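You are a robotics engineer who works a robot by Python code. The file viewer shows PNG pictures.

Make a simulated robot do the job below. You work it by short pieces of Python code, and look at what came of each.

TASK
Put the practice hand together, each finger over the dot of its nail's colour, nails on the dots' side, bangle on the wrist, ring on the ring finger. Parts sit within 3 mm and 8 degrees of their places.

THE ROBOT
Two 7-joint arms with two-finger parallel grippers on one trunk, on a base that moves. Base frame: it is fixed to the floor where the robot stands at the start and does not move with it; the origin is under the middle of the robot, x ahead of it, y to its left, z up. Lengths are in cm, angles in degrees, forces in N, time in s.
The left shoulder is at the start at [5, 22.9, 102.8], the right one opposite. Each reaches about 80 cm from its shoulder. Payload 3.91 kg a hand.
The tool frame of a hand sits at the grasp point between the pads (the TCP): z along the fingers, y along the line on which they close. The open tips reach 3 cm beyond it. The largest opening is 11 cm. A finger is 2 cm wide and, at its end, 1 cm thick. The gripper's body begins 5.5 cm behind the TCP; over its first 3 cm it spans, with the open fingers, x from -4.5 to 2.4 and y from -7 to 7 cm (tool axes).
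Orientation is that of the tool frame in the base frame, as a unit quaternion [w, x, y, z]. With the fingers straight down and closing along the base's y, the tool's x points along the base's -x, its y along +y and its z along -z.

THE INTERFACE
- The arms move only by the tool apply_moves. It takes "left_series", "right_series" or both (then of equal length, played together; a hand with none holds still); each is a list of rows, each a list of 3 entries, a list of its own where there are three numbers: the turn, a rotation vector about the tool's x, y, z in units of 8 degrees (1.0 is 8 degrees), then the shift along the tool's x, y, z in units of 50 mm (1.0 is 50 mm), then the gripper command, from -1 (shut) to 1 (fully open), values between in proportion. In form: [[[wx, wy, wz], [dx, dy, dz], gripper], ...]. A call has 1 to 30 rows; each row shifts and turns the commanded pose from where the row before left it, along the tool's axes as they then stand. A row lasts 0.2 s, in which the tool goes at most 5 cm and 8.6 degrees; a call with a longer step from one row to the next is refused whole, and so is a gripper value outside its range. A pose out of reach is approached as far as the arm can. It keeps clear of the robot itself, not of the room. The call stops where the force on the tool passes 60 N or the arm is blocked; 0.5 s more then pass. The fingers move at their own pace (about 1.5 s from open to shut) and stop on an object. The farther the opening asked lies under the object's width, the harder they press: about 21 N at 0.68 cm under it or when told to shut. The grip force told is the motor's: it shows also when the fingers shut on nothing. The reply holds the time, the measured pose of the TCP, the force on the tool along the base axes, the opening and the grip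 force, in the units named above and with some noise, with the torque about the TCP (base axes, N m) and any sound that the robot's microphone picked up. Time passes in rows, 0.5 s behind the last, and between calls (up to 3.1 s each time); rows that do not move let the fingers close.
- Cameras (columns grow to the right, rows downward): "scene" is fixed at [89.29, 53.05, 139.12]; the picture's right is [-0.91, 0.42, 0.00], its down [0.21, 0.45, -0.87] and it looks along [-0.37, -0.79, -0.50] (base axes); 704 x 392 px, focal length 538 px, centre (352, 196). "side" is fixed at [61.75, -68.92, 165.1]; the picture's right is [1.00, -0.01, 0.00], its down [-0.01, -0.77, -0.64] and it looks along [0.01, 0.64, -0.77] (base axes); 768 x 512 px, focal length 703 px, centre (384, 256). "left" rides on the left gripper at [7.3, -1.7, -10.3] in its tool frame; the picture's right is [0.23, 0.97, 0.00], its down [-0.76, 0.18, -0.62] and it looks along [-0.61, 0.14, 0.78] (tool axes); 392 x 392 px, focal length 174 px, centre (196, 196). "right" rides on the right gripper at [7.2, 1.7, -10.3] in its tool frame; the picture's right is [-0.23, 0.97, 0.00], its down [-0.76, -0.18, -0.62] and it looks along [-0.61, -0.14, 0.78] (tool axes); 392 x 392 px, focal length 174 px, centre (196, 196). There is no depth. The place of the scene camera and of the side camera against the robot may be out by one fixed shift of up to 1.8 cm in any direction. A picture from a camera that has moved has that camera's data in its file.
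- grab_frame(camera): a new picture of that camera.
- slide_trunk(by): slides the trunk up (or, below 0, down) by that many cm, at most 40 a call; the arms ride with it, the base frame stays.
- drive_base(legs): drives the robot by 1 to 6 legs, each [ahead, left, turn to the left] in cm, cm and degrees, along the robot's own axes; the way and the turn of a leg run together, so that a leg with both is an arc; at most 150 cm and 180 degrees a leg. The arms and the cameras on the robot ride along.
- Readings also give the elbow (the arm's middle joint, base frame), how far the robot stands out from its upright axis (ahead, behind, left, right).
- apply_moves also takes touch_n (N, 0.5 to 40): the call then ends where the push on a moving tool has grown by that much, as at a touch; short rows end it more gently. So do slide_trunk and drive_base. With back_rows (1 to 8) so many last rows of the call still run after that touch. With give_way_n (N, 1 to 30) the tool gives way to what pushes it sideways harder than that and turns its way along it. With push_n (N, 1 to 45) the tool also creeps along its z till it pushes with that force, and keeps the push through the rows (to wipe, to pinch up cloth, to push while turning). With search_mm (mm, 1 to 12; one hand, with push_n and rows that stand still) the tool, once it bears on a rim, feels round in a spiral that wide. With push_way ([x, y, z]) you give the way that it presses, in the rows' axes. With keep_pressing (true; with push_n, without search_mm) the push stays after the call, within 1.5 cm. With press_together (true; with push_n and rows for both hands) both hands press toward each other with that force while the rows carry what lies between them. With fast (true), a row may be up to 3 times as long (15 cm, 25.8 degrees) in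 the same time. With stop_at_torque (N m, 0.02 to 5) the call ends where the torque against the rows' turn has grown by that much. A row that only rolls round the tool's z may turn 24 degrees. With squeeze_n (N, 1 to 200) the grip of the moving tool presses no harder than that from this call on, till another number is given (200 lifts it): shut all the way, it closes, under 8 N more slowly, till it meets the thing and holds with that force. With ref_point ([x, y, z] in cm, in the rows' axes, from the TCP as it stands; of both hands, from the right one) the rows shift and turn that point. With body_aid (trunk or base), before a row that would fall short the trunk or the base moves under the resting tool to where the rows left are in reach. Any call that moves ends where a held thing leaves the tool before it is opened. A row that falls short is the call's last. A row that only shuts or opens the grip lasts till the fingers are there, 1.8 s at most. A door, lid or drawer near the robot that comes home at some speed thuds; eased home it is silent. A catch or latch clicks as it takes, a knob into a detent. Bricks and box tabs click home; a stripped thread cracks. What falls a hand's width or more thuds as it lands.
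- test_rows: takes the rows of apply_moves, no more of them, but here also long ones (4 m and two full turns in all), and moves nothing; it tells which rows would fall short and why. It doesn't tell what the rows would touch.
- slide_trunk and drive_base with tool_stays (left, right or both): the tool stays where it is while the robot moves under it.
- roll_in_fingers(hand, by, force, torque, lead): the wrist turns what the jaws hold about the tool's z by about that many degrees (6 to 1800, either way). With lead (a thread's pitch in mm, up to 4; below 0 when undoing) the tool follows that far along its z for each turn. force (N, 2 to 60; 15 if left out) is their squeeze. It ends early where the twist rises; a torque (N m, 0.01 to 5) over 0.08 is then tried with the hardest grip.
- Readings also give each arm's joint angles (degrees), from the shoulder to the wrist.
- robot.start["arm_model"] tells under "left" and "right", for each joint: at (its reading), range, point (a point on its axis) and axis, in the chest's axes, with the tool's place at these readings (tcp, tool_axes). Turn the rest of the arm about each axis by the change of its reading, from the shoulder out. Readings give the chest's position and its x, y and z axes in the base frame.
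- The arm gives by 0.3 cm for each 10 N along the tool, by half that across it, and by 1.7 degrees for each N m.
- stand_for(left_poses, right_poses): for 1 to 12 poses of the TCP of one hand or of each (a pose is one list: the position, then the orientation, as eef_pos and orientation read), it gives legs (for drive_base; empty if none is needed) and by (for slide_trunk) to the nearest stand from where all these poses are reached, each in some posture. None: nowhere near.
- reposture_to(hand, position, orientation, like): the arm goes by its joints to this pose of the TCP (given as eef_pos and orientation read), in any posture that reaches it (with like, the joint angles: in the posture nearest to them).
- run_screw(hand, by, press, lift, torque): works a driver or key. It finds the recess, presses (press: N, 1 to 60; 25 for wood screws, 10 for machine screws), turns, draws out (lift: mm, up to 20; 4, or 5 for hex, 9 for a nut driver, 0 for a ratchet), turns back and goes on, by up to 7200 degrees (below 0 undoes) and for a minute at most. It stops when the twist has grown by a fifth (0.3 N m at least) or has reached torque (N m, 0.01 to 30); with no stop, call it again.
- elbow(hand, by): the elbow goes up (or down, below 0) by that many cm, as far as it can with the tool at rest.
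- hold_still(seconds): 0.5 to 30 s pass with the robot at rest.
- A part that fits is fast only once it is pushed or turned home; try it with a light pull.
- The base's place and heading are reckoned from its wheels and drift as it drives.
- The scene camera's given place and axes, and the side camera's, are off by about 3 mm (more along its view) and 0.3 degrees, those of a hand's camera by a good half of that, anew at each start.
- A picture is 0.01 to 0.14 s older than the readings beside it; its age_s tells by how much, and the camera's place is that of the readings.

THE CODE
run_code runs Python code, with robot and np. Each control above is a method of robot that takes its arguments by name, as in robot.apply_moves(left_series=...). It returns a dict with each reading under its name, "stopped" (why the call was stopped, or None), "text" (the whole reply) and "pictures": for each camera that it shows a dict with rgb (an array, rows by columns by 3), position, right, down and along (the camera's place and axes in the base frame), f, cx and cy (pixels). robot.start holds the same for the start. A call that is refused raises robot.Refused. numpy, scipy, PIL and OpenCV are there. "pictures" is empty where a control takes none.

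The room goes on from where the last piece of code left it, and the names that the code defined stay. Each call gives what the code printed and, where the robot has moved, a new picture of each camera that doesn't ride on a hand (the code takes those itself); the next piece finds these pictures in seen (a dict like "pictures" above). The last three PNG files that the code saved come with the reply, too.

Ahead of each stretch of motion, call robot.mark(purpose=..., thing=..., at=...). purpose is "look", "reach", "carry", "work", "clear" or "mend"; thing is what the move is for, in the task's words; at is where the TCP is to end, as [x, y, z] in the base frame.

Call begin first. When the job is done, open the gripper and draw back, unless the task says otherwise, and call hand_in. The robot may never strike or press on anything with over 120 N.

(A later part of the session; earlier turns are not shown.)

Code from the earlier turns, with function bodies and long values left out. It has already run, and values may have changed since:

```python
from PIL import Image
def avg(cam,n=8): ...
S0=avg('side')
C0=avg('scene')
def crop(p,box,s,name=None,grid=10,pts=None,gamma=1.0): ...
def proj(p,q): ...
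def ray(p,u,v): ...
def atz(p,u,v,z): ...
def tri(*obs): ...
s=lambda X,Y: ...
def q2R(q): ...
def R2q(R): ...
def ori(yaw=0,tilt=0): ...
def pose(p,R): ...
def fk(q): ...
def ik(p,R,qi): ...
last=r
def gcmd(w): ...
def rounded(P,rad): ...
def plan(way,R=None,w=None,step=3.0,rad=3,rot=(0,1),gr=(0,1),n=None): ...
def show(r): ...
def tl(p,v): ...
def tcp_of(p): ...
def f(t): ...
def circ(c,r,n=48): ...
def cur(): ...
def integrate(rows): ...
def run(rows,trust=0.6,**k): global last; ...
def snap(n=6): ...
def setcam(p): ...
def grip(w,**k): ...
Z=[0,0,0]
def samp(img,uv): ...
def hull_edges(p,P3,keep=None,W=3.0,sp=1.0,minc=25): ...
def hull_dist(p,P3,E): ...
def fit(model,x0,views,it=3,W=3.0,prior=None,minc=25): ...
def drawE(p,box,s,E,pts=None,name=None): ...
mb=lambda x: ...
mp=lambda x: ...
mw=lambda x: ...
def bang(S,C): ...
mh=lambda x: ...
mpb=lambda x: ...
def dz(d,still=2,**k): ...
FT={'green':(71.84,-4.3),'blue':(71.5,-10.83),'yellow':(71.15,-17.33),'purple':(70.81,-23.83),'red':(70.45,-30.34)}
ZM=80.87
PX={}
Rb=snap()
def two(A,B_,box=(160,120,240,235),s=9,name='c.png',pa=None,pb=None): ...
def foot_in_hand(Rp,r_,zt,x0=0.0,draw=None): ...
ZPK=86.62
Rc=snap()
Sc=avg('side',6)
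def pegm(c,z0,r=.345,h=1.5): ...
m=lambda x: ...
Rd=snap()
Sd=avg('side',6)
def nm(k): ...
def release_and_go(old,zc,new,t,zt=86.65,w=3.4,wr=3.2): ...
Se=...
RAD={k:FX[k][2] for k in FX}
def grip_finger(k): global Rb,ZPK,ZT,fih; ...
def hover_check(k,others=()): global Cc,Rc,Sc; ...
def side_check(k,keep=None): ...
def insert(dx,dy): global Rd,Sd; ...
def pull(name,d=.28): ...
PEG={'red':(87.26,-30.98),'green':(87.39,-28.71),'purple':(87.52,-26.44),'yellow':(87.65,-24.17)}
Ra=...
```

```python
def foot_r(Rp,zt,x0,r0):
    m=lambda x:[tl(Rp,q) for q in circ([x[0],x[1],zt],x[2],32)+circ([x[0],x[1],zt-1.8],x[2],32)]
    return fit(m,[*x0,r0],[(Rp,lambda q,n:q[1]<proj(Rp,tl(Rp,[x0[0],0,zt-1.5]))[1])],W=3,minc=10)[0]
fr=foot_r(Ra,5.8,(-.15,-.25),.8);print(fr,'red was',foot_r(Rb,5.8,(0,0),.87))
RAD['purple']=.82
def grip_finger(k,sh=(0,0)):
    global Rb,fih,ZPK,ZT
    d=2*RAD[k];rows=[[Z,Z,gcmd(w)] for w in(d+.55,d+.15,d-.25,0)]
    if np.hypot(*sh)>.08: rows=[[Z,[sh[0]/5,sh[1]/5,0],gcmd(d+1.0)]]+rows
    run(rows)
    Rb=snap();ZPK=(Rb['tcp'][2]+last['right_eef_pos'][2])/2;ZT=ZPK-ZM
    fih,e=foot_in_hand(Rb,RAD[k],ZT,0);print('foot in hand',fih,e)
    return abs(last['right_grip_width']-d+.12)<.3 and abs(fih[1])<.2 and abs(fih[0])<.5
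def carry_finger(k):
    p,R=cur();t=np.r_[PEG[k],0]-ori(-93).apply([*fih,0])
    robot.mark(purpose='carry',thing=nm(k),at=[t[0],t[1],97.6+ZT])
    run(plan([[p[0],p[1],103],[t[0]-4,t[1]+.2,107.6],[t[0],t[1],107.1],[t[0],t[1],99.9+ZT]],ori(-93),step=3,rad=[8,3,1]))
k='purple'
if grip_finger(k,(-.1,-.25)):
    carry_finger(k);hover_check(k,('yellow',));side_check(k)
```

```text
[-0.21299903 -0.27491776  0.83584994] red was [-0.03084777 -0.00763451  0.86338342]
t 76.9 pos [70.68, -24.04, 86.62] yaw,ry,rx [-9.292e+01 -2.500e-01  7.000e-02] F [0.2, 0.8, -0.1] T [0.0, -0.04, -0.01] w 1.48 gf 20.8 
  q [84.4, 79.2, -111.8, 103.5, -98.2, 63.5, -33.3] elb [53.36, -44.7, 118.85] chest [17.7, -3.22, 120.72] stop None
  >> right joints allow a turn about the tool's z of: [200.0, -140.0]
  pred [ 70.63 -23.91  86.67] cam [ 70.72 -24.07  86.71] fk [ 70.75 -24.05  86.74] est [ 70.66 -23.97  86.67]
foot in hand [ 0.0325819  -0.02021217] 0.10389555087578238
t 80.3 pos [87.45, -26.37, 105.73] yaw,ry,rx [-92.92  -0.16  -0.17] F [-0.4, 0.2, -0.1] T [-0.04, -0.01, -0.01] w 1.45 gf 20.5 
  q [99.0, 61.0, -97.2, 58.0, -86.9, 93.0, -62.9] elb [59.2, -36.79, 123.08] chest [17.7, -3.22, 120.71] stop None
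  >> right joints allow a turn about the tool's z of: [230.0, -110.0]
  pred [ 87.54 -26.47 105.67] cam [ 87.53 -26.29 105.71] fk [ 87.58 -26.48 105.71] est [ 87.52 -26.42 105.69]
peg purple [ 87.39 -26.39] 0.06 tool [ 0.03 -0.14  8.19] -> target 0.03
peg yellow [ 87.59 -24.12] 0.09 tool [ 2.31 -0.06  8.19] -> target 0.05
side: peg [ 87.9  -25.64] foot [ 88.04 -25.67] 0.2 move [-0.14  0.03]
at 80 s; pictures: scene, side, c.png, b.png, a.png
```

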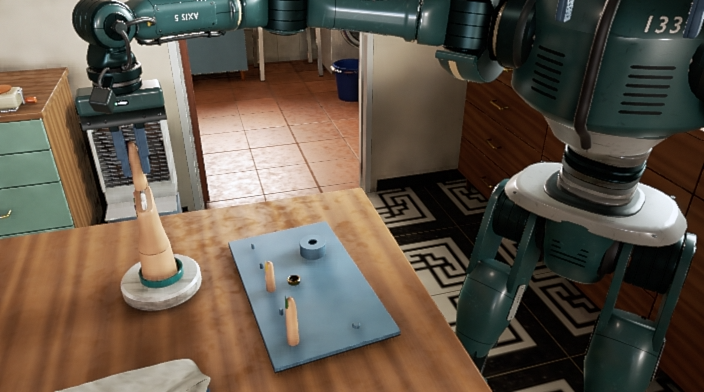

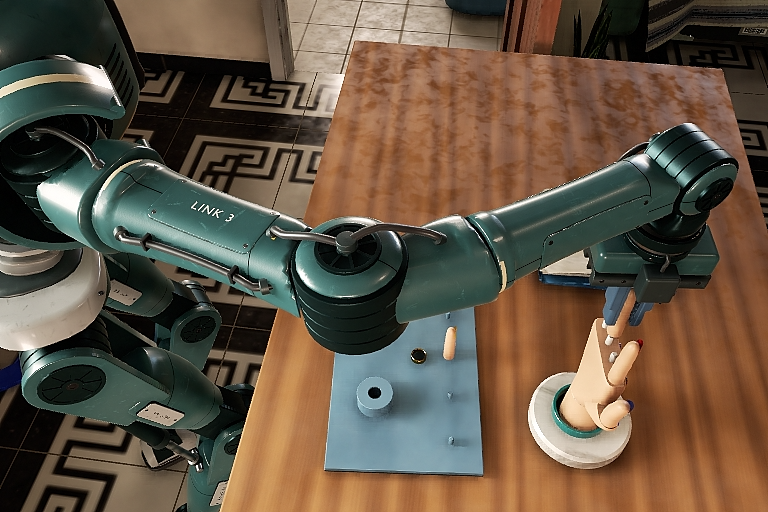

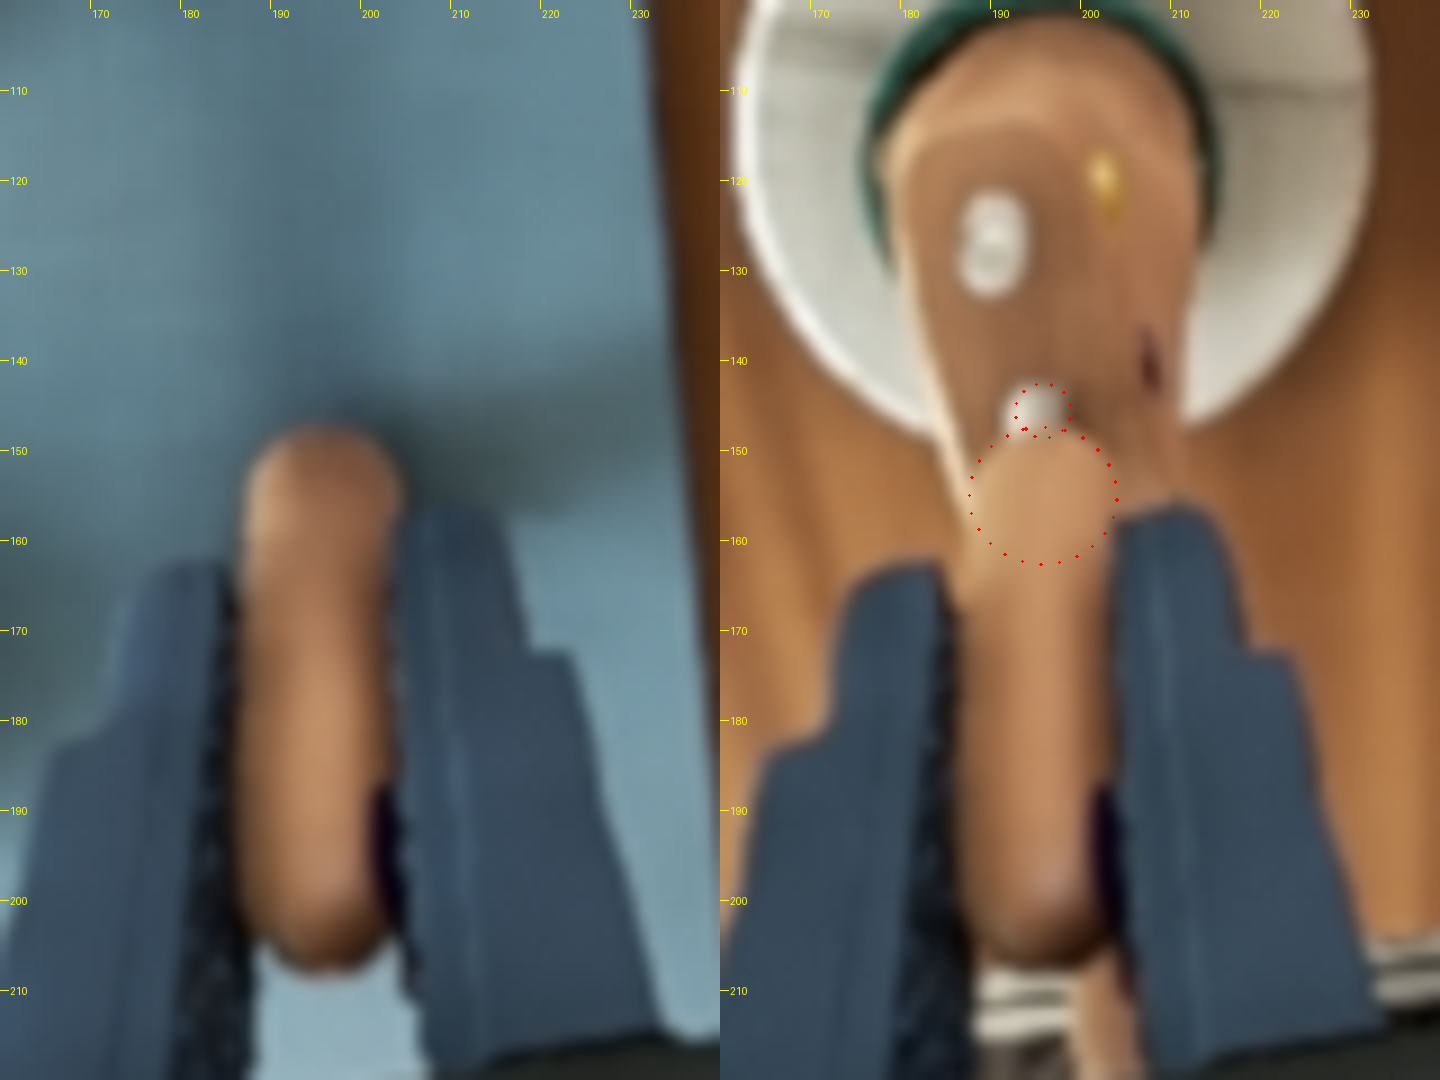

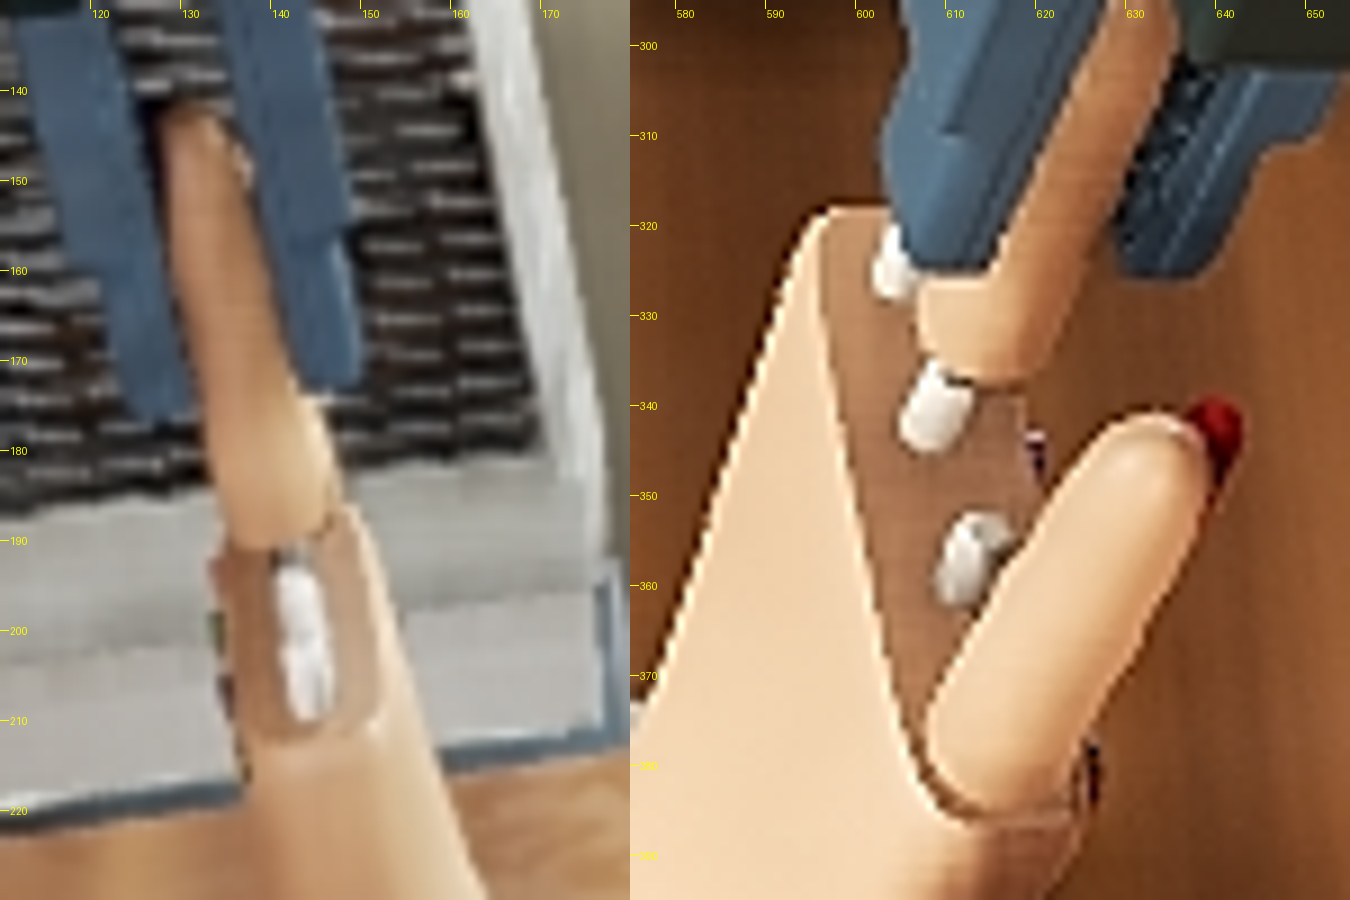

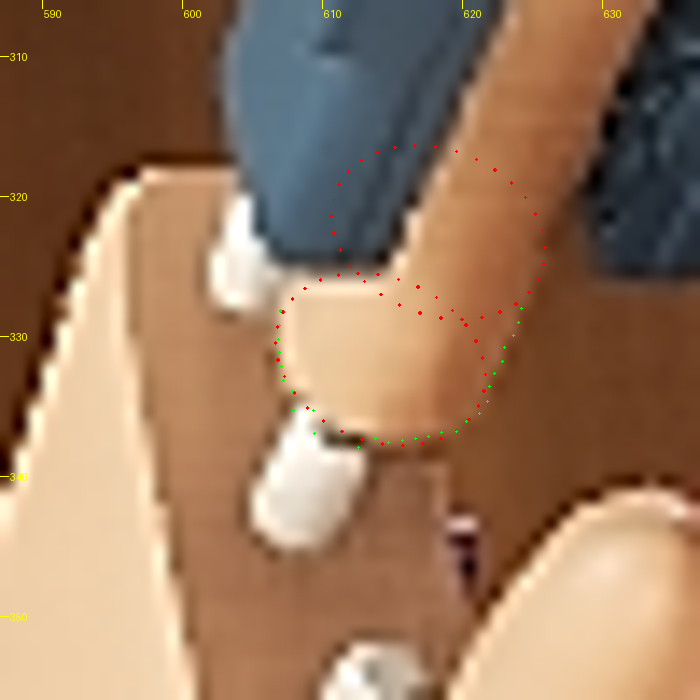

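```python
if insert(-.11,.02) and pull(nm('purple')):
    PURP=np.array(last['right_eef_pos'])
    p,_=cur();robot.mark(purpose='clear',thing=nm('purple'),at=[p[0]+.25,p[1]+4.8,104]);grip(3.6,trust=.3)
    Rp_free=snap(4)
    t=[66.9,-17.62];robot.mark(purpose='reach',thing='ring',at=[*t,84.15])
    run(plan([[p[0]+.25,p[1]+4.8,104.2],[*t,99],[*t,84.3]],ori(-45),3.6,step=2.8,rad=[2,5],rot=(.2,.7)))
    Ra=snap()
    crop(Ra,(160,130,240,210),12,'c.png',pts=circ([*t,ZM],1.15,24)+circ([*t,ZM+.9],1.15,24))
    Sf=avg('side',4);Cf=avg('scene',4);a=crop(Cf,(110,130,180,230),9);b=crop(Sf,(575,295,655,395),9);Image.fromarray(np.hstack([a,b])).save('a.png')
```

```text
t 82.9 pos [87.48, -26.43, 103.31] yaw,ry,rx [-93.    -0.16  -0.  ] F [1.1, 1.2, 0.9] T [0.02, 0.01, -0.02] w 1.45 gf 21.6 
  q [96.3, 61.6, -97.2, 59.0, -86.7, 89.9, -62.5] elb [59.43, -37.2, 122.15] chest [17.7, -3.21, 120.71] stop stopped in row 10 (right hand): the force on the tool changed by as much as was asked; the commanded pose now lies on the row's line, as far along as the tool got
  >> right joints allow a turn about the tool's z of: [230.0, -110.0]
  >> heard: snap
  >> stopped in row 10 (right hand): the force on the tool changed by as much as was asked; the commanded pose now lies on the row's line, as far along as the tool got
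  pred [ 87.41 -26.4  102.92] cam [ 87.45 -26.5  103.39] fk [ 87.55 -26.41 103.46] est [ 87.47 -26.47 103.35]
expected seat 103.37
t 83.5 pos [87.4, -26.42, 103.41] yaw,ry,rx [-92.92  -0.33   0.15] F [1.5, 0.6, -4.8] T [0.08, -0.07, 0.04] w 1.45 gf 21.5 
  q [96.4, 62.0, -97.1, 59.6, -86.8, 89.9, -62.3] elb [59.24, -36.89, 122.6] chest [17.69, -3.21, 120.63] stop None
  >> right joints allow a turn about the tool's z of: [230.0, -110.0]
  pred [ 87.47 -26.47 103.63] cam [ 87.33 -26.43 103.38] fk [ 87.42 -26.47 103.42] est [ 87.47 -26.47 103.63]
PULL -4.8 rose 0.1 True
t 84.7 pos [87.3, -26.48, 103.59] yaw,ry,rx [-92.92  -0.33   0.15] F [-0.6, -0.2, 0.8] T [0.01, -0.03, 0.02] w 3.53 gf 0.0 
  q [96.4, 62.1, -97.1, 59.7, -86.8, 90.0, -62.3] elb [59.31, -37.32, 122.2] chest [17.62, -3.22, 120.49] stop None
  >> right joints allow a turn about the tool's z of: [230.0, -110.0]
  pred [ 87.47 -26.47 103.63] cam [ 87.37 -26.4  103.56] fk [ 87.3  -26.54 103.32] est [ 87.37 -26.45 103.59]
t 88.8 pos [66.84, -17.58, 84.4] yaw,ry,rx [-45.28   0.15  -0.06] F [-0.1, 0.2, 0.2] T [-0.02, -0.04, 0.01] w 3.53 gf 0.1 
  q [77.3, 71.8, -108.4, 109.4, -105.0, 63.0, -65.5] elb [55.81, -41.6, 117.51] chest [17.62, -3.22, 120.49] stop None
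  >> right joints allow a turn about the tool's z of: [240.0, -100.0]
  pred [ 66.9  -17.62  84.3 ] cam [ 66.72 -17.51  84.38] fk [ 66.81 -17.69  84.25] est [ 66.85 -17.59  84.34]
at 89 s; pictures: scene, side, b.png, c.png, a.png
```

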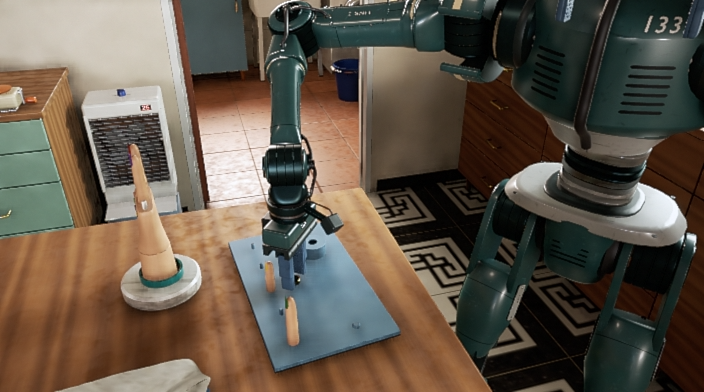

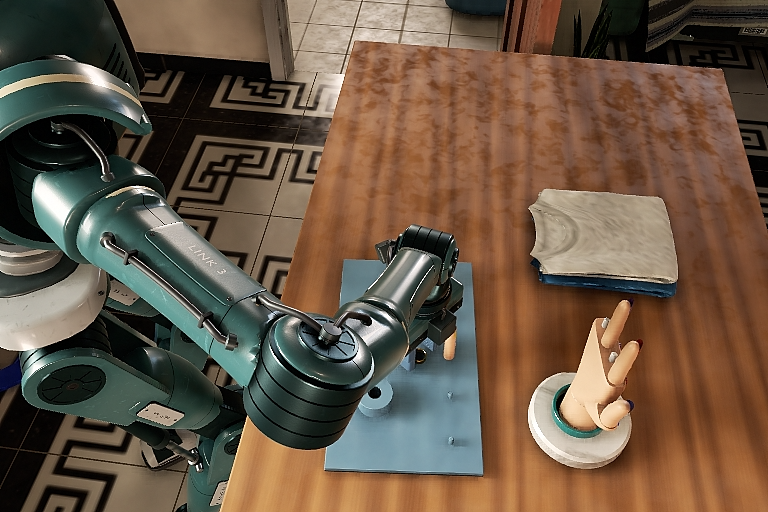

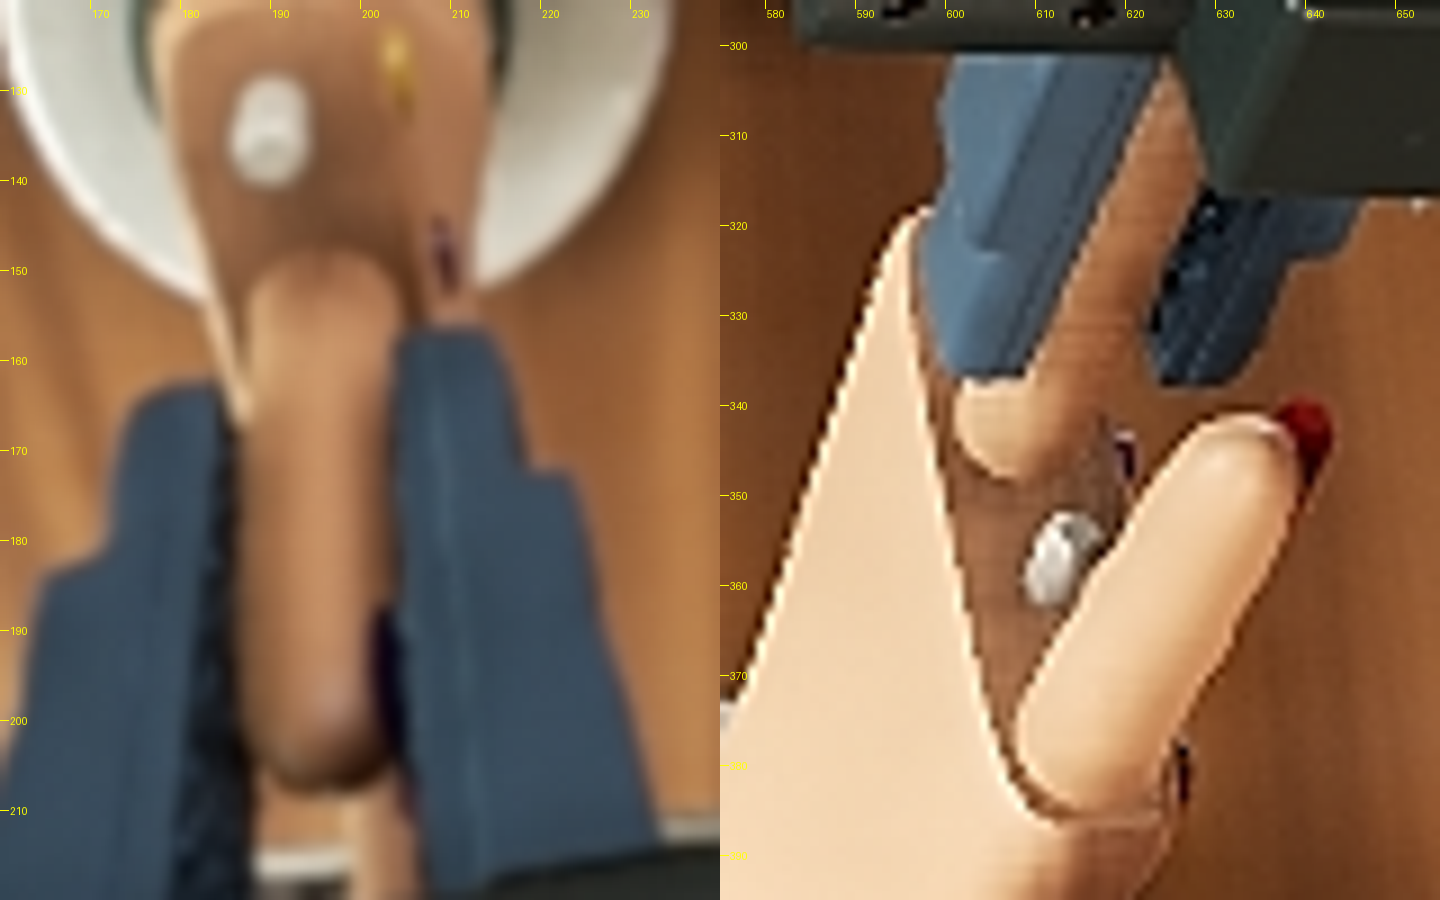

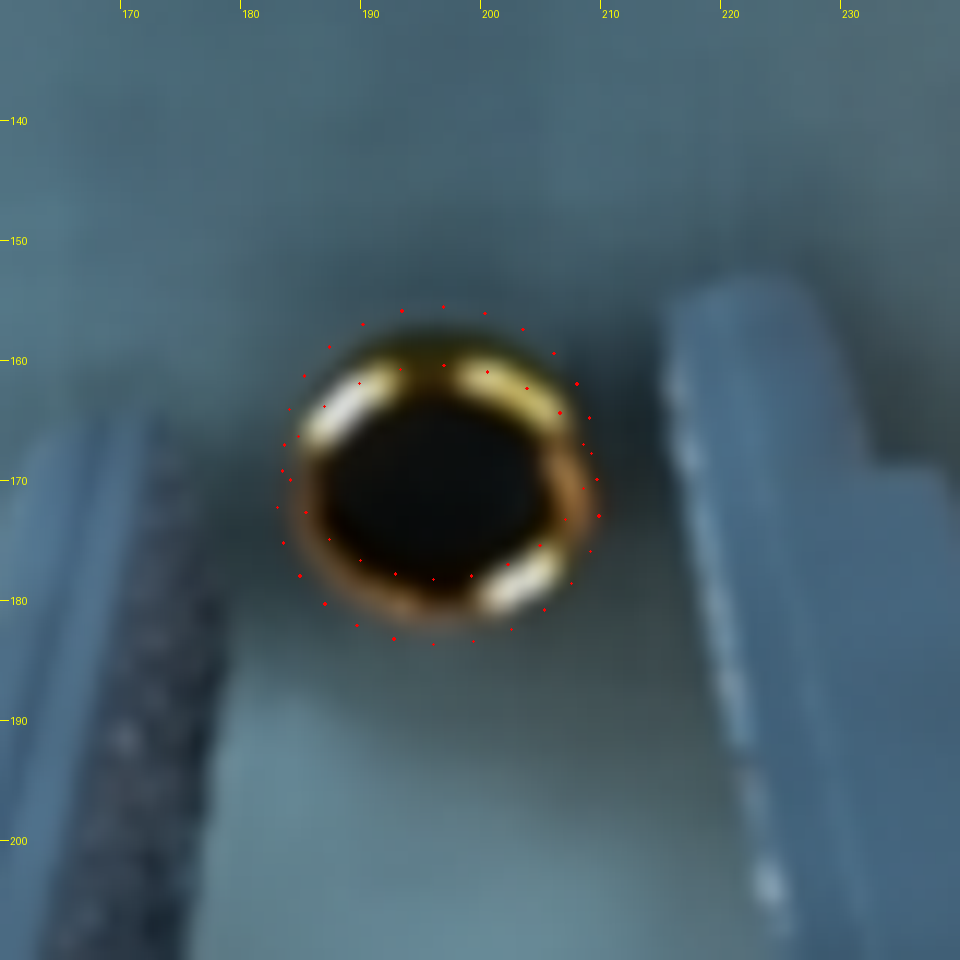

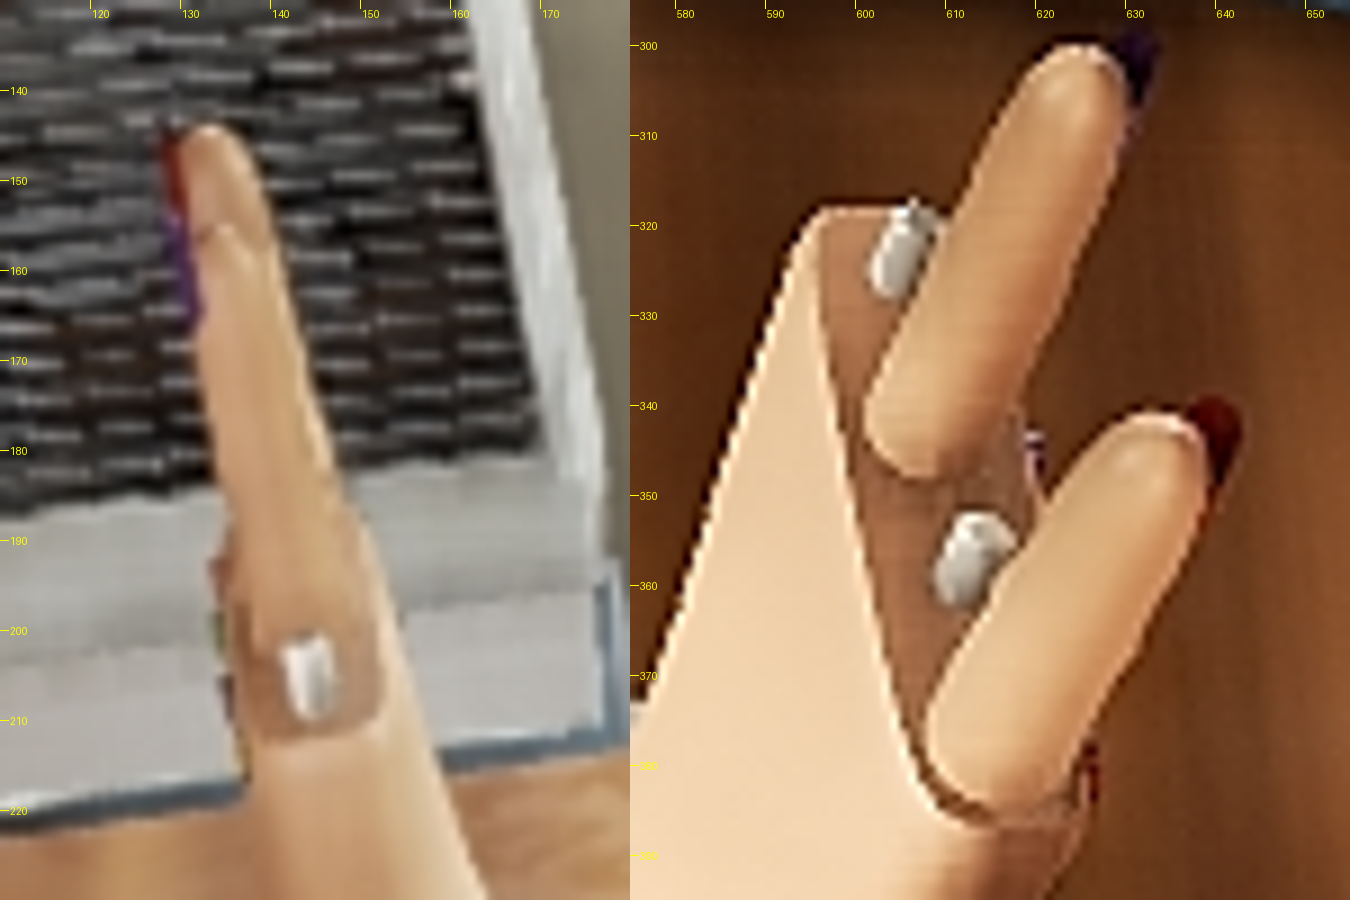

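```python
mr=lambda x:circ([x[0],x[1],80.0],x[2],32)+circ([x[0],x[1],80+x[3]],x[2],32)
print('ring fixed',fit(mr,[67.33,-17.23,1.1,.8],[(S0,None),(C0,None)],W=2)[:2])
run([[Z,[0,0,.3/5],gcmd(3.0)]]+[[Z,Z,gcmd(w)] for w in(2.6,2.2,1.75)],squeeze_n=7)
Rb=snap();ZPK=(Rb['tcp'][2]+last['right_eef_pos'][2])/2;ZT=ZPK-ZM
two(Ra,Rb,(170,140,225,200),13,pb=[tl(Rb,q) for q in circ([0,0,ZT],1.1,24)+circ([0,0,ZT-.8],1.1,24)])
```

```text
ring fixed (array([ 67.34217432, -17.23379576,   0.97894005,   0.68349878]), np.float64(0.26725146900832897))
t 90.1 pos [66.93, -17.63, 84.16] yaw,ry,rx [-45.28   0.21   0.09] F [0.0, 0.0, -0.2] T [-0.01, 0.03, -0.01] w 2.11 gf 6.2 
  q [76.9, 71.5, -108.4, 109.0, -105.0, 62.6, -65.6] elb [55.93, -41.94, 117.41] chest [17.61, -3.22, 120.49] stop None
  >> right joints allow a turn about the tool's z of: [240.0, -100.0]
  pred [ 66.85 -17.59  84.04] cam [ 66.79 -17.6   84.22] fk [ 66.81 -17.63  83.98] est [ 66.86 -17.6   84.1 ]
at 90 s; pictures: scene, side, c.png
```

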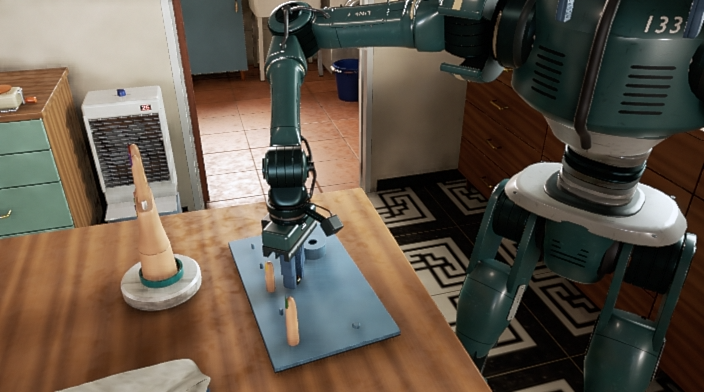

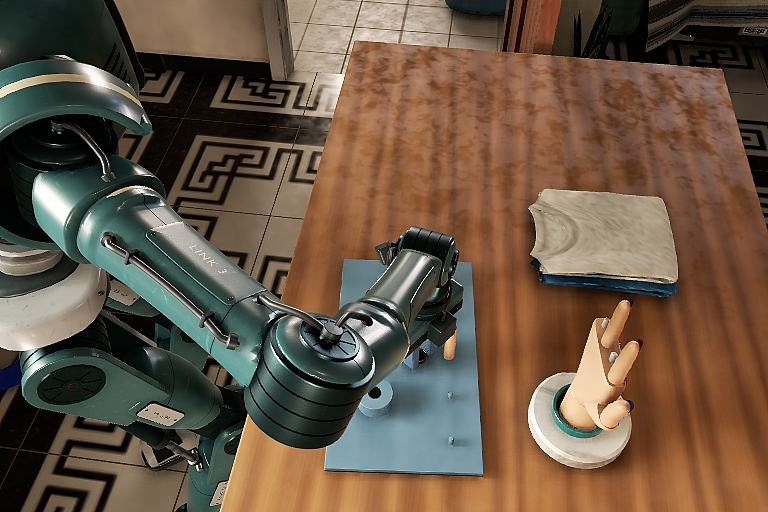

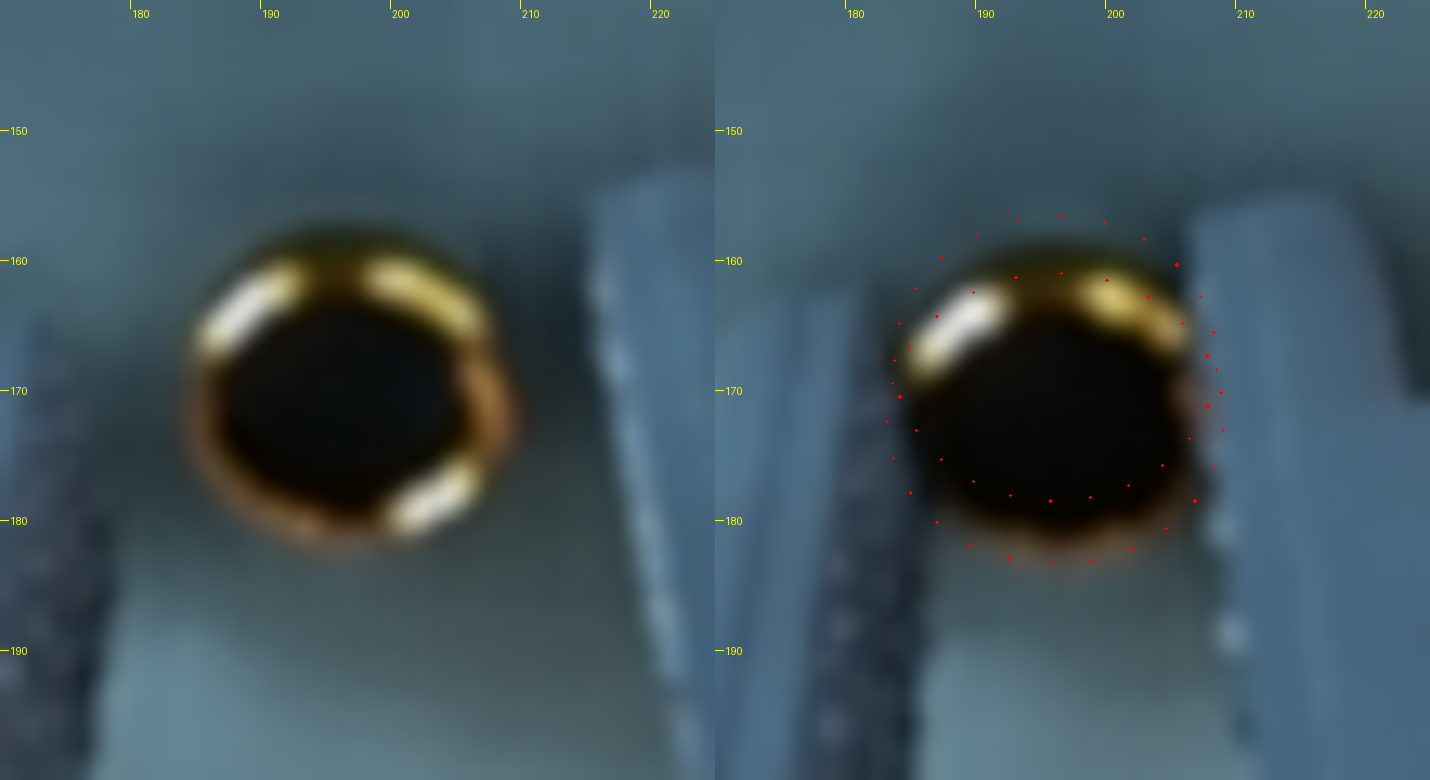

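```python
p,_=cur();t=[87.45,-26.22]
robot.mark(purpose='carry',thing='ring',at=[t[0],t[1],101.1])
rows=plan([[p[0],p[1],105],[t[0]-4,t[1]+1,112],[t[0],t[1],111.4],[t[0],t[1],109.9]],ori(-93),step=3,rad=[9,3,1],rot=(.25,.8))
print(len(rows),robot.test_rows(right_series=rows)['text'])
run(rows)
Rc=snap();Sc=avg('side',6);Cc=avg('scene',6)
two(Rb,Rc,(170,115,225,195),12)
a=crop(Cc,(112,125,157,185),14);b=crop(Sc,(600,270,655,330),14);Image.fromarray(np.hstack([a,b])).save('b.png')
```

```text
20 every row is in reach
t 94.5 pos [87.62, -26.39, 109.87] yaw,ry,rx [-92.92   0.25  -0.24] F [0.0, -0.3, -0.5] T [0.01, -0.01, 0.03] w 2.11 gf 5.9 
  q [101.7, 59.3, -93.0, 55.3, -89.2, 99.3, -63.9] elb [59.72, -35.97, 124.15] chest [17.62, -3.22, 120.46] stop None
  >> right joints allow a turn about the tool's z of: [230.0, -100.0]
  pred [ 87.45 -26.22 109.9 ] cam [ 87.52 -26.15 109.78] fk [ 87.62 -26.28 109.75] est [ 87.5  -26.24 109.87]
at 95 s; pictures: scene, side, c.png, b.png
```

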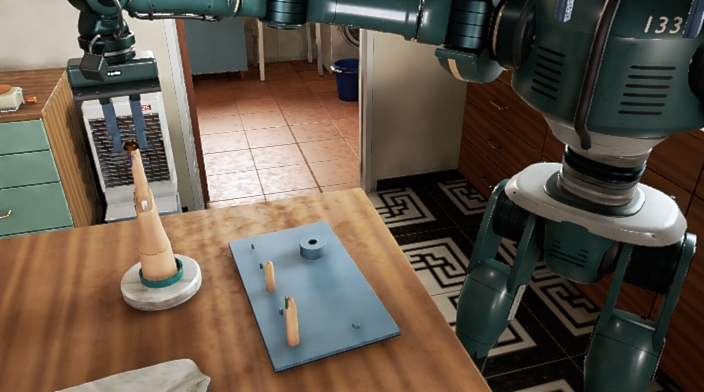

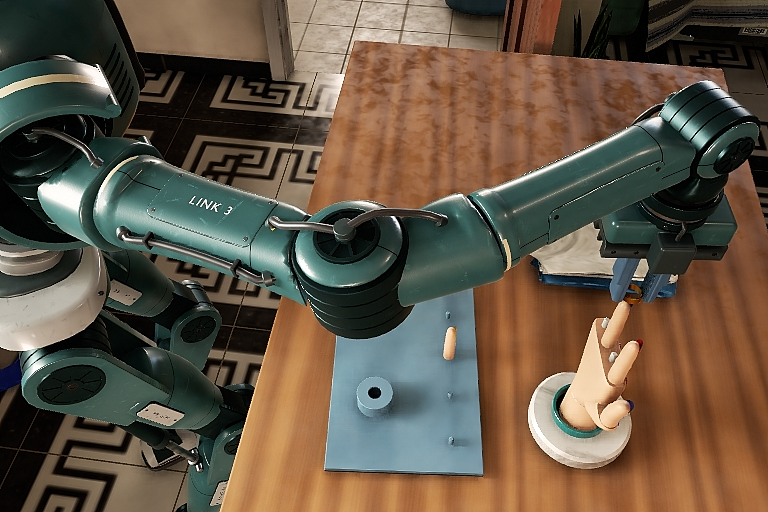

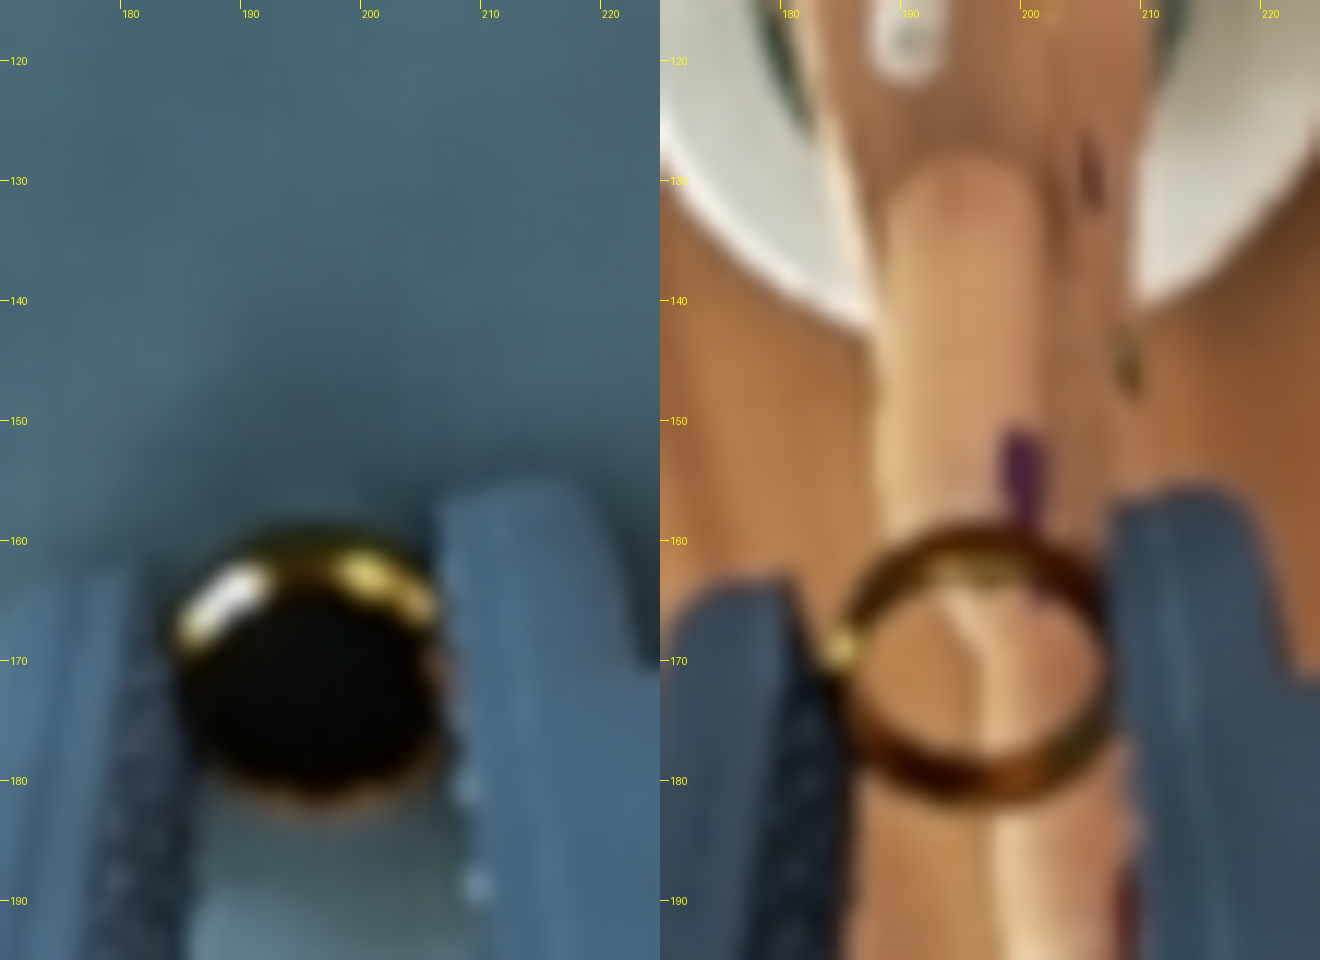

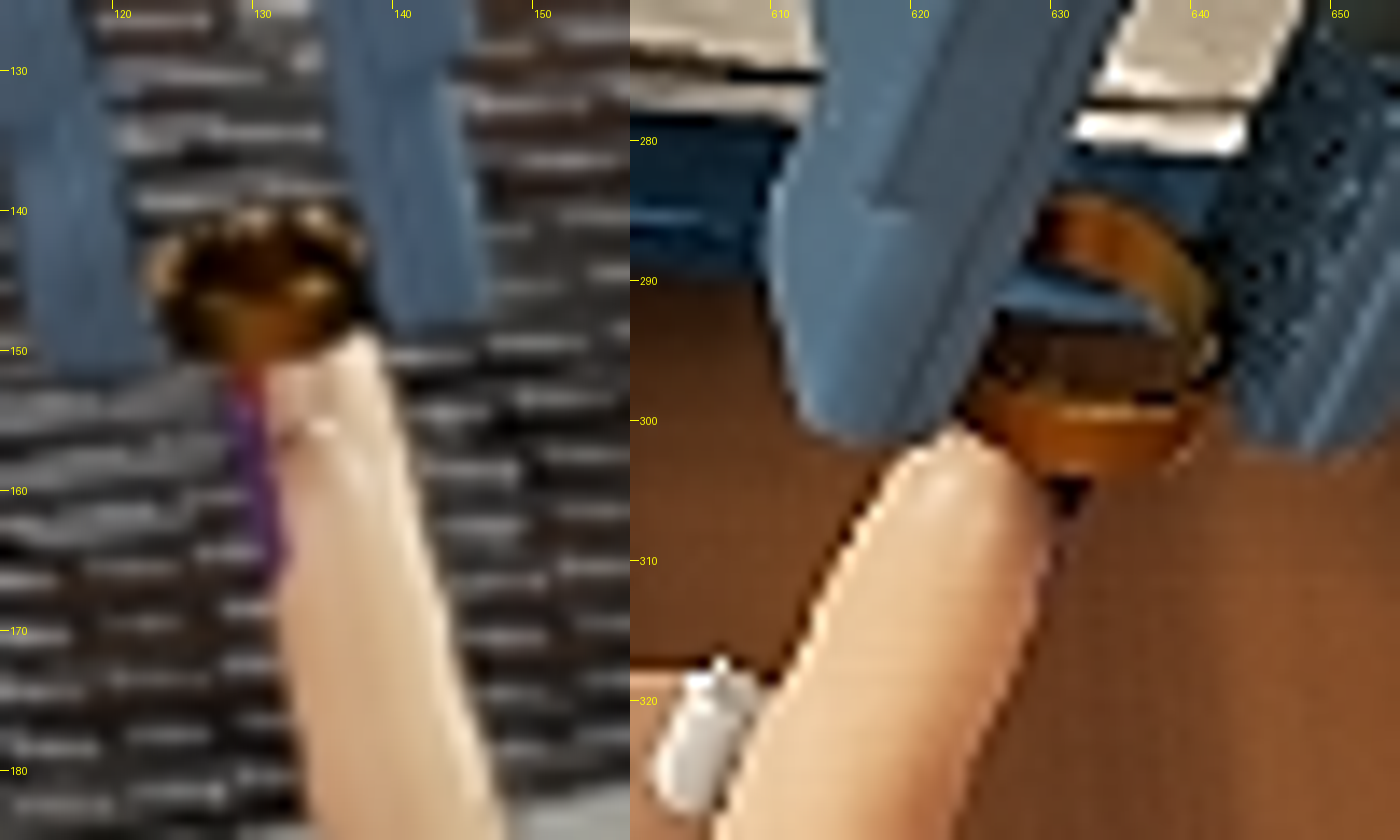

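```python
def sph(c,r,n=16):
    out=[]
    for ph in np.radians([-30,0,20,40,60,80]): out+=circ(np.array(c)+[0,0,r*np.sin(ph)],r*np.cos(ph),n)
    return out
mf=lambda x:circ([x[0],x[1],96.73],.83,32)+sph([x[2],x[3],x[4]],x[5],24)
xf,e,Es=fit(mf,[87.92,-25.65,87.92,-25.55,104.1,.7],[(Sf,lambda q,n:not(q[0]>626 and q[1]<312) and not(q[0]<611 and 316<q[1]<330)),(Cf,lambda q,n:q[1]<159.5 and q[0]>131.5 or (168<q[1]<186 and n[0]<0))],W=2,minc=12)
print('finger fixed',xf.round(2),e)
a=drawE(Cf,(115,145,160,210),12,Es[1],mf(xf));b=drawE(Sf,(590,290,645,355),12,Es[0],mf(xf));Image.fromarray(np.hstack([a,b])).save('a.png')
print('ring tri',tri((Cc,112+258/14,125+284/14),(Sc,600+(1093-630)/14,270+337/14)))
zr=80+(109.85-ZPK)+.38;print('ring at z',zr,atz(Sc,600+(1093-630)/14,270+337/14,zr),atz(Cc,112+258/14,125+284/14,zr))
q=atz(Rc,170+(980-660)/12,115+670/12,Rc['tcp'][2]-ZT+.38);print('ring in tool',Rc['R'].inv().apply(q-Rc['tcp']).round(2))
print('foot in tool',foot_in_hand(Rc,.83,Rc['tcp'][2]-97.6,-.15))
for (X,Y),z in(((960,430),103.0),):
    q=atz(Rc,170+(X-660)/12,115+Y/12,z);print('shaft',Rc['R'].inv().apply(q-Rc['tcp']).round(2))
```

```text
finger fixed [ 87.98 -25.58  87.92 -25.75 103.94   0.73] 0.24795057239553842
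ring tri (array([ 88.15, -25.79, 106.28]), [array([-0., -0.]), array([-0. , -0.1])])
ring at z 106.10088943194275 [ 88.2319174  -25.65892792 106.10088943] [ 88.14796754 -26.23639663 106.10088943]
ring in tool [-0.06  0.03  2.88]
foot in tool (array([-0.11239356, -0.13744747]), np.float64(0.13619488344827957))
shaft [ 0.04 -0.12  6.87]
at 95 s; pictures: a.png
```

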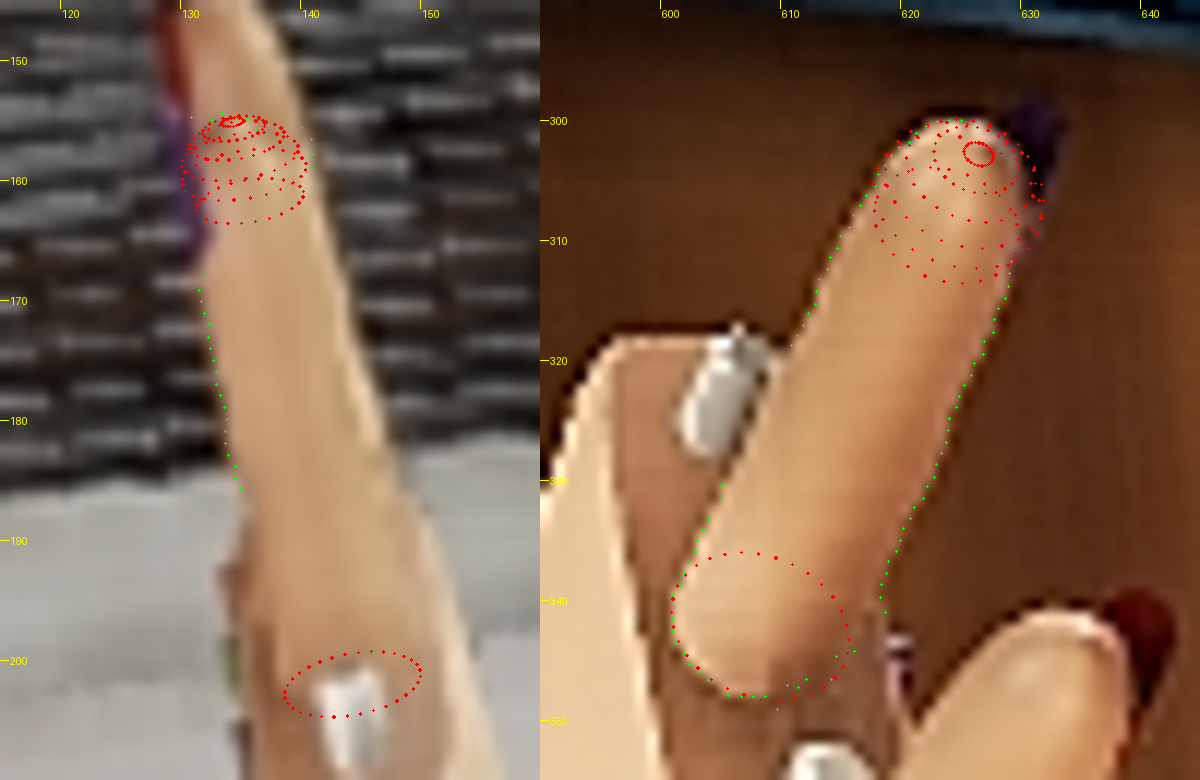

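```python
p,_=cur()
run(plan([p+[-.15,.03,-.5],[p[0]-.18,p[1]-.02,102.5],[p[0]-.18,p[1]-.03,100.85]],ori(-93),step=.5,rad=.2),touch_n=3)
Rd=snap();Sd=avg('side',4);Cd=avg('scene',4)
two(Rc,Rd,(170,135,225,225),11)
a=crop(Cd,(112,135,167,225),11);b=crop(Sd,(585,280,655,370),11);Image.fromarray(np.hstack([a,b])).save('b.png')
```

```text
t 99.0 pos [87.33, -26.16, 102.82] yaw,ry,rx [-9.292e+01  2.500e-01 -7.000e-02] F [0.0, -0.6, 0.3] T [0.0, 0.05, 0.02] w 2.11 gf 5.9 
  q [93.4, 61.5, -93.3, 59.1, -88.5, 90.6, -62.2] elb [59.37, -36.81, 121.44] chest [17.62, -3.22, 120.46] stop stopped in row 20 (right hand): the force on the tool changed by as much as was asked; the commanded pose now lies on the row's line, as far along as the tool got
  >> right joints allow a turn about the tool's z of: [230.0, -110.0]
  >> stopped in row 20 (right hand): the force on the tool changed by as much as was asked; the commanded pose now lies on the row's line, as far along as the tool got
  pred [ 87.32 -26.27 100.85] cam [ 87.32 -26.11 102.8 ] fk [ 87.4  -26.19 102.68] est [ 87.32 -26.13 102.81]
at 99 s; pictures: scene, side, c.png, b.png
```

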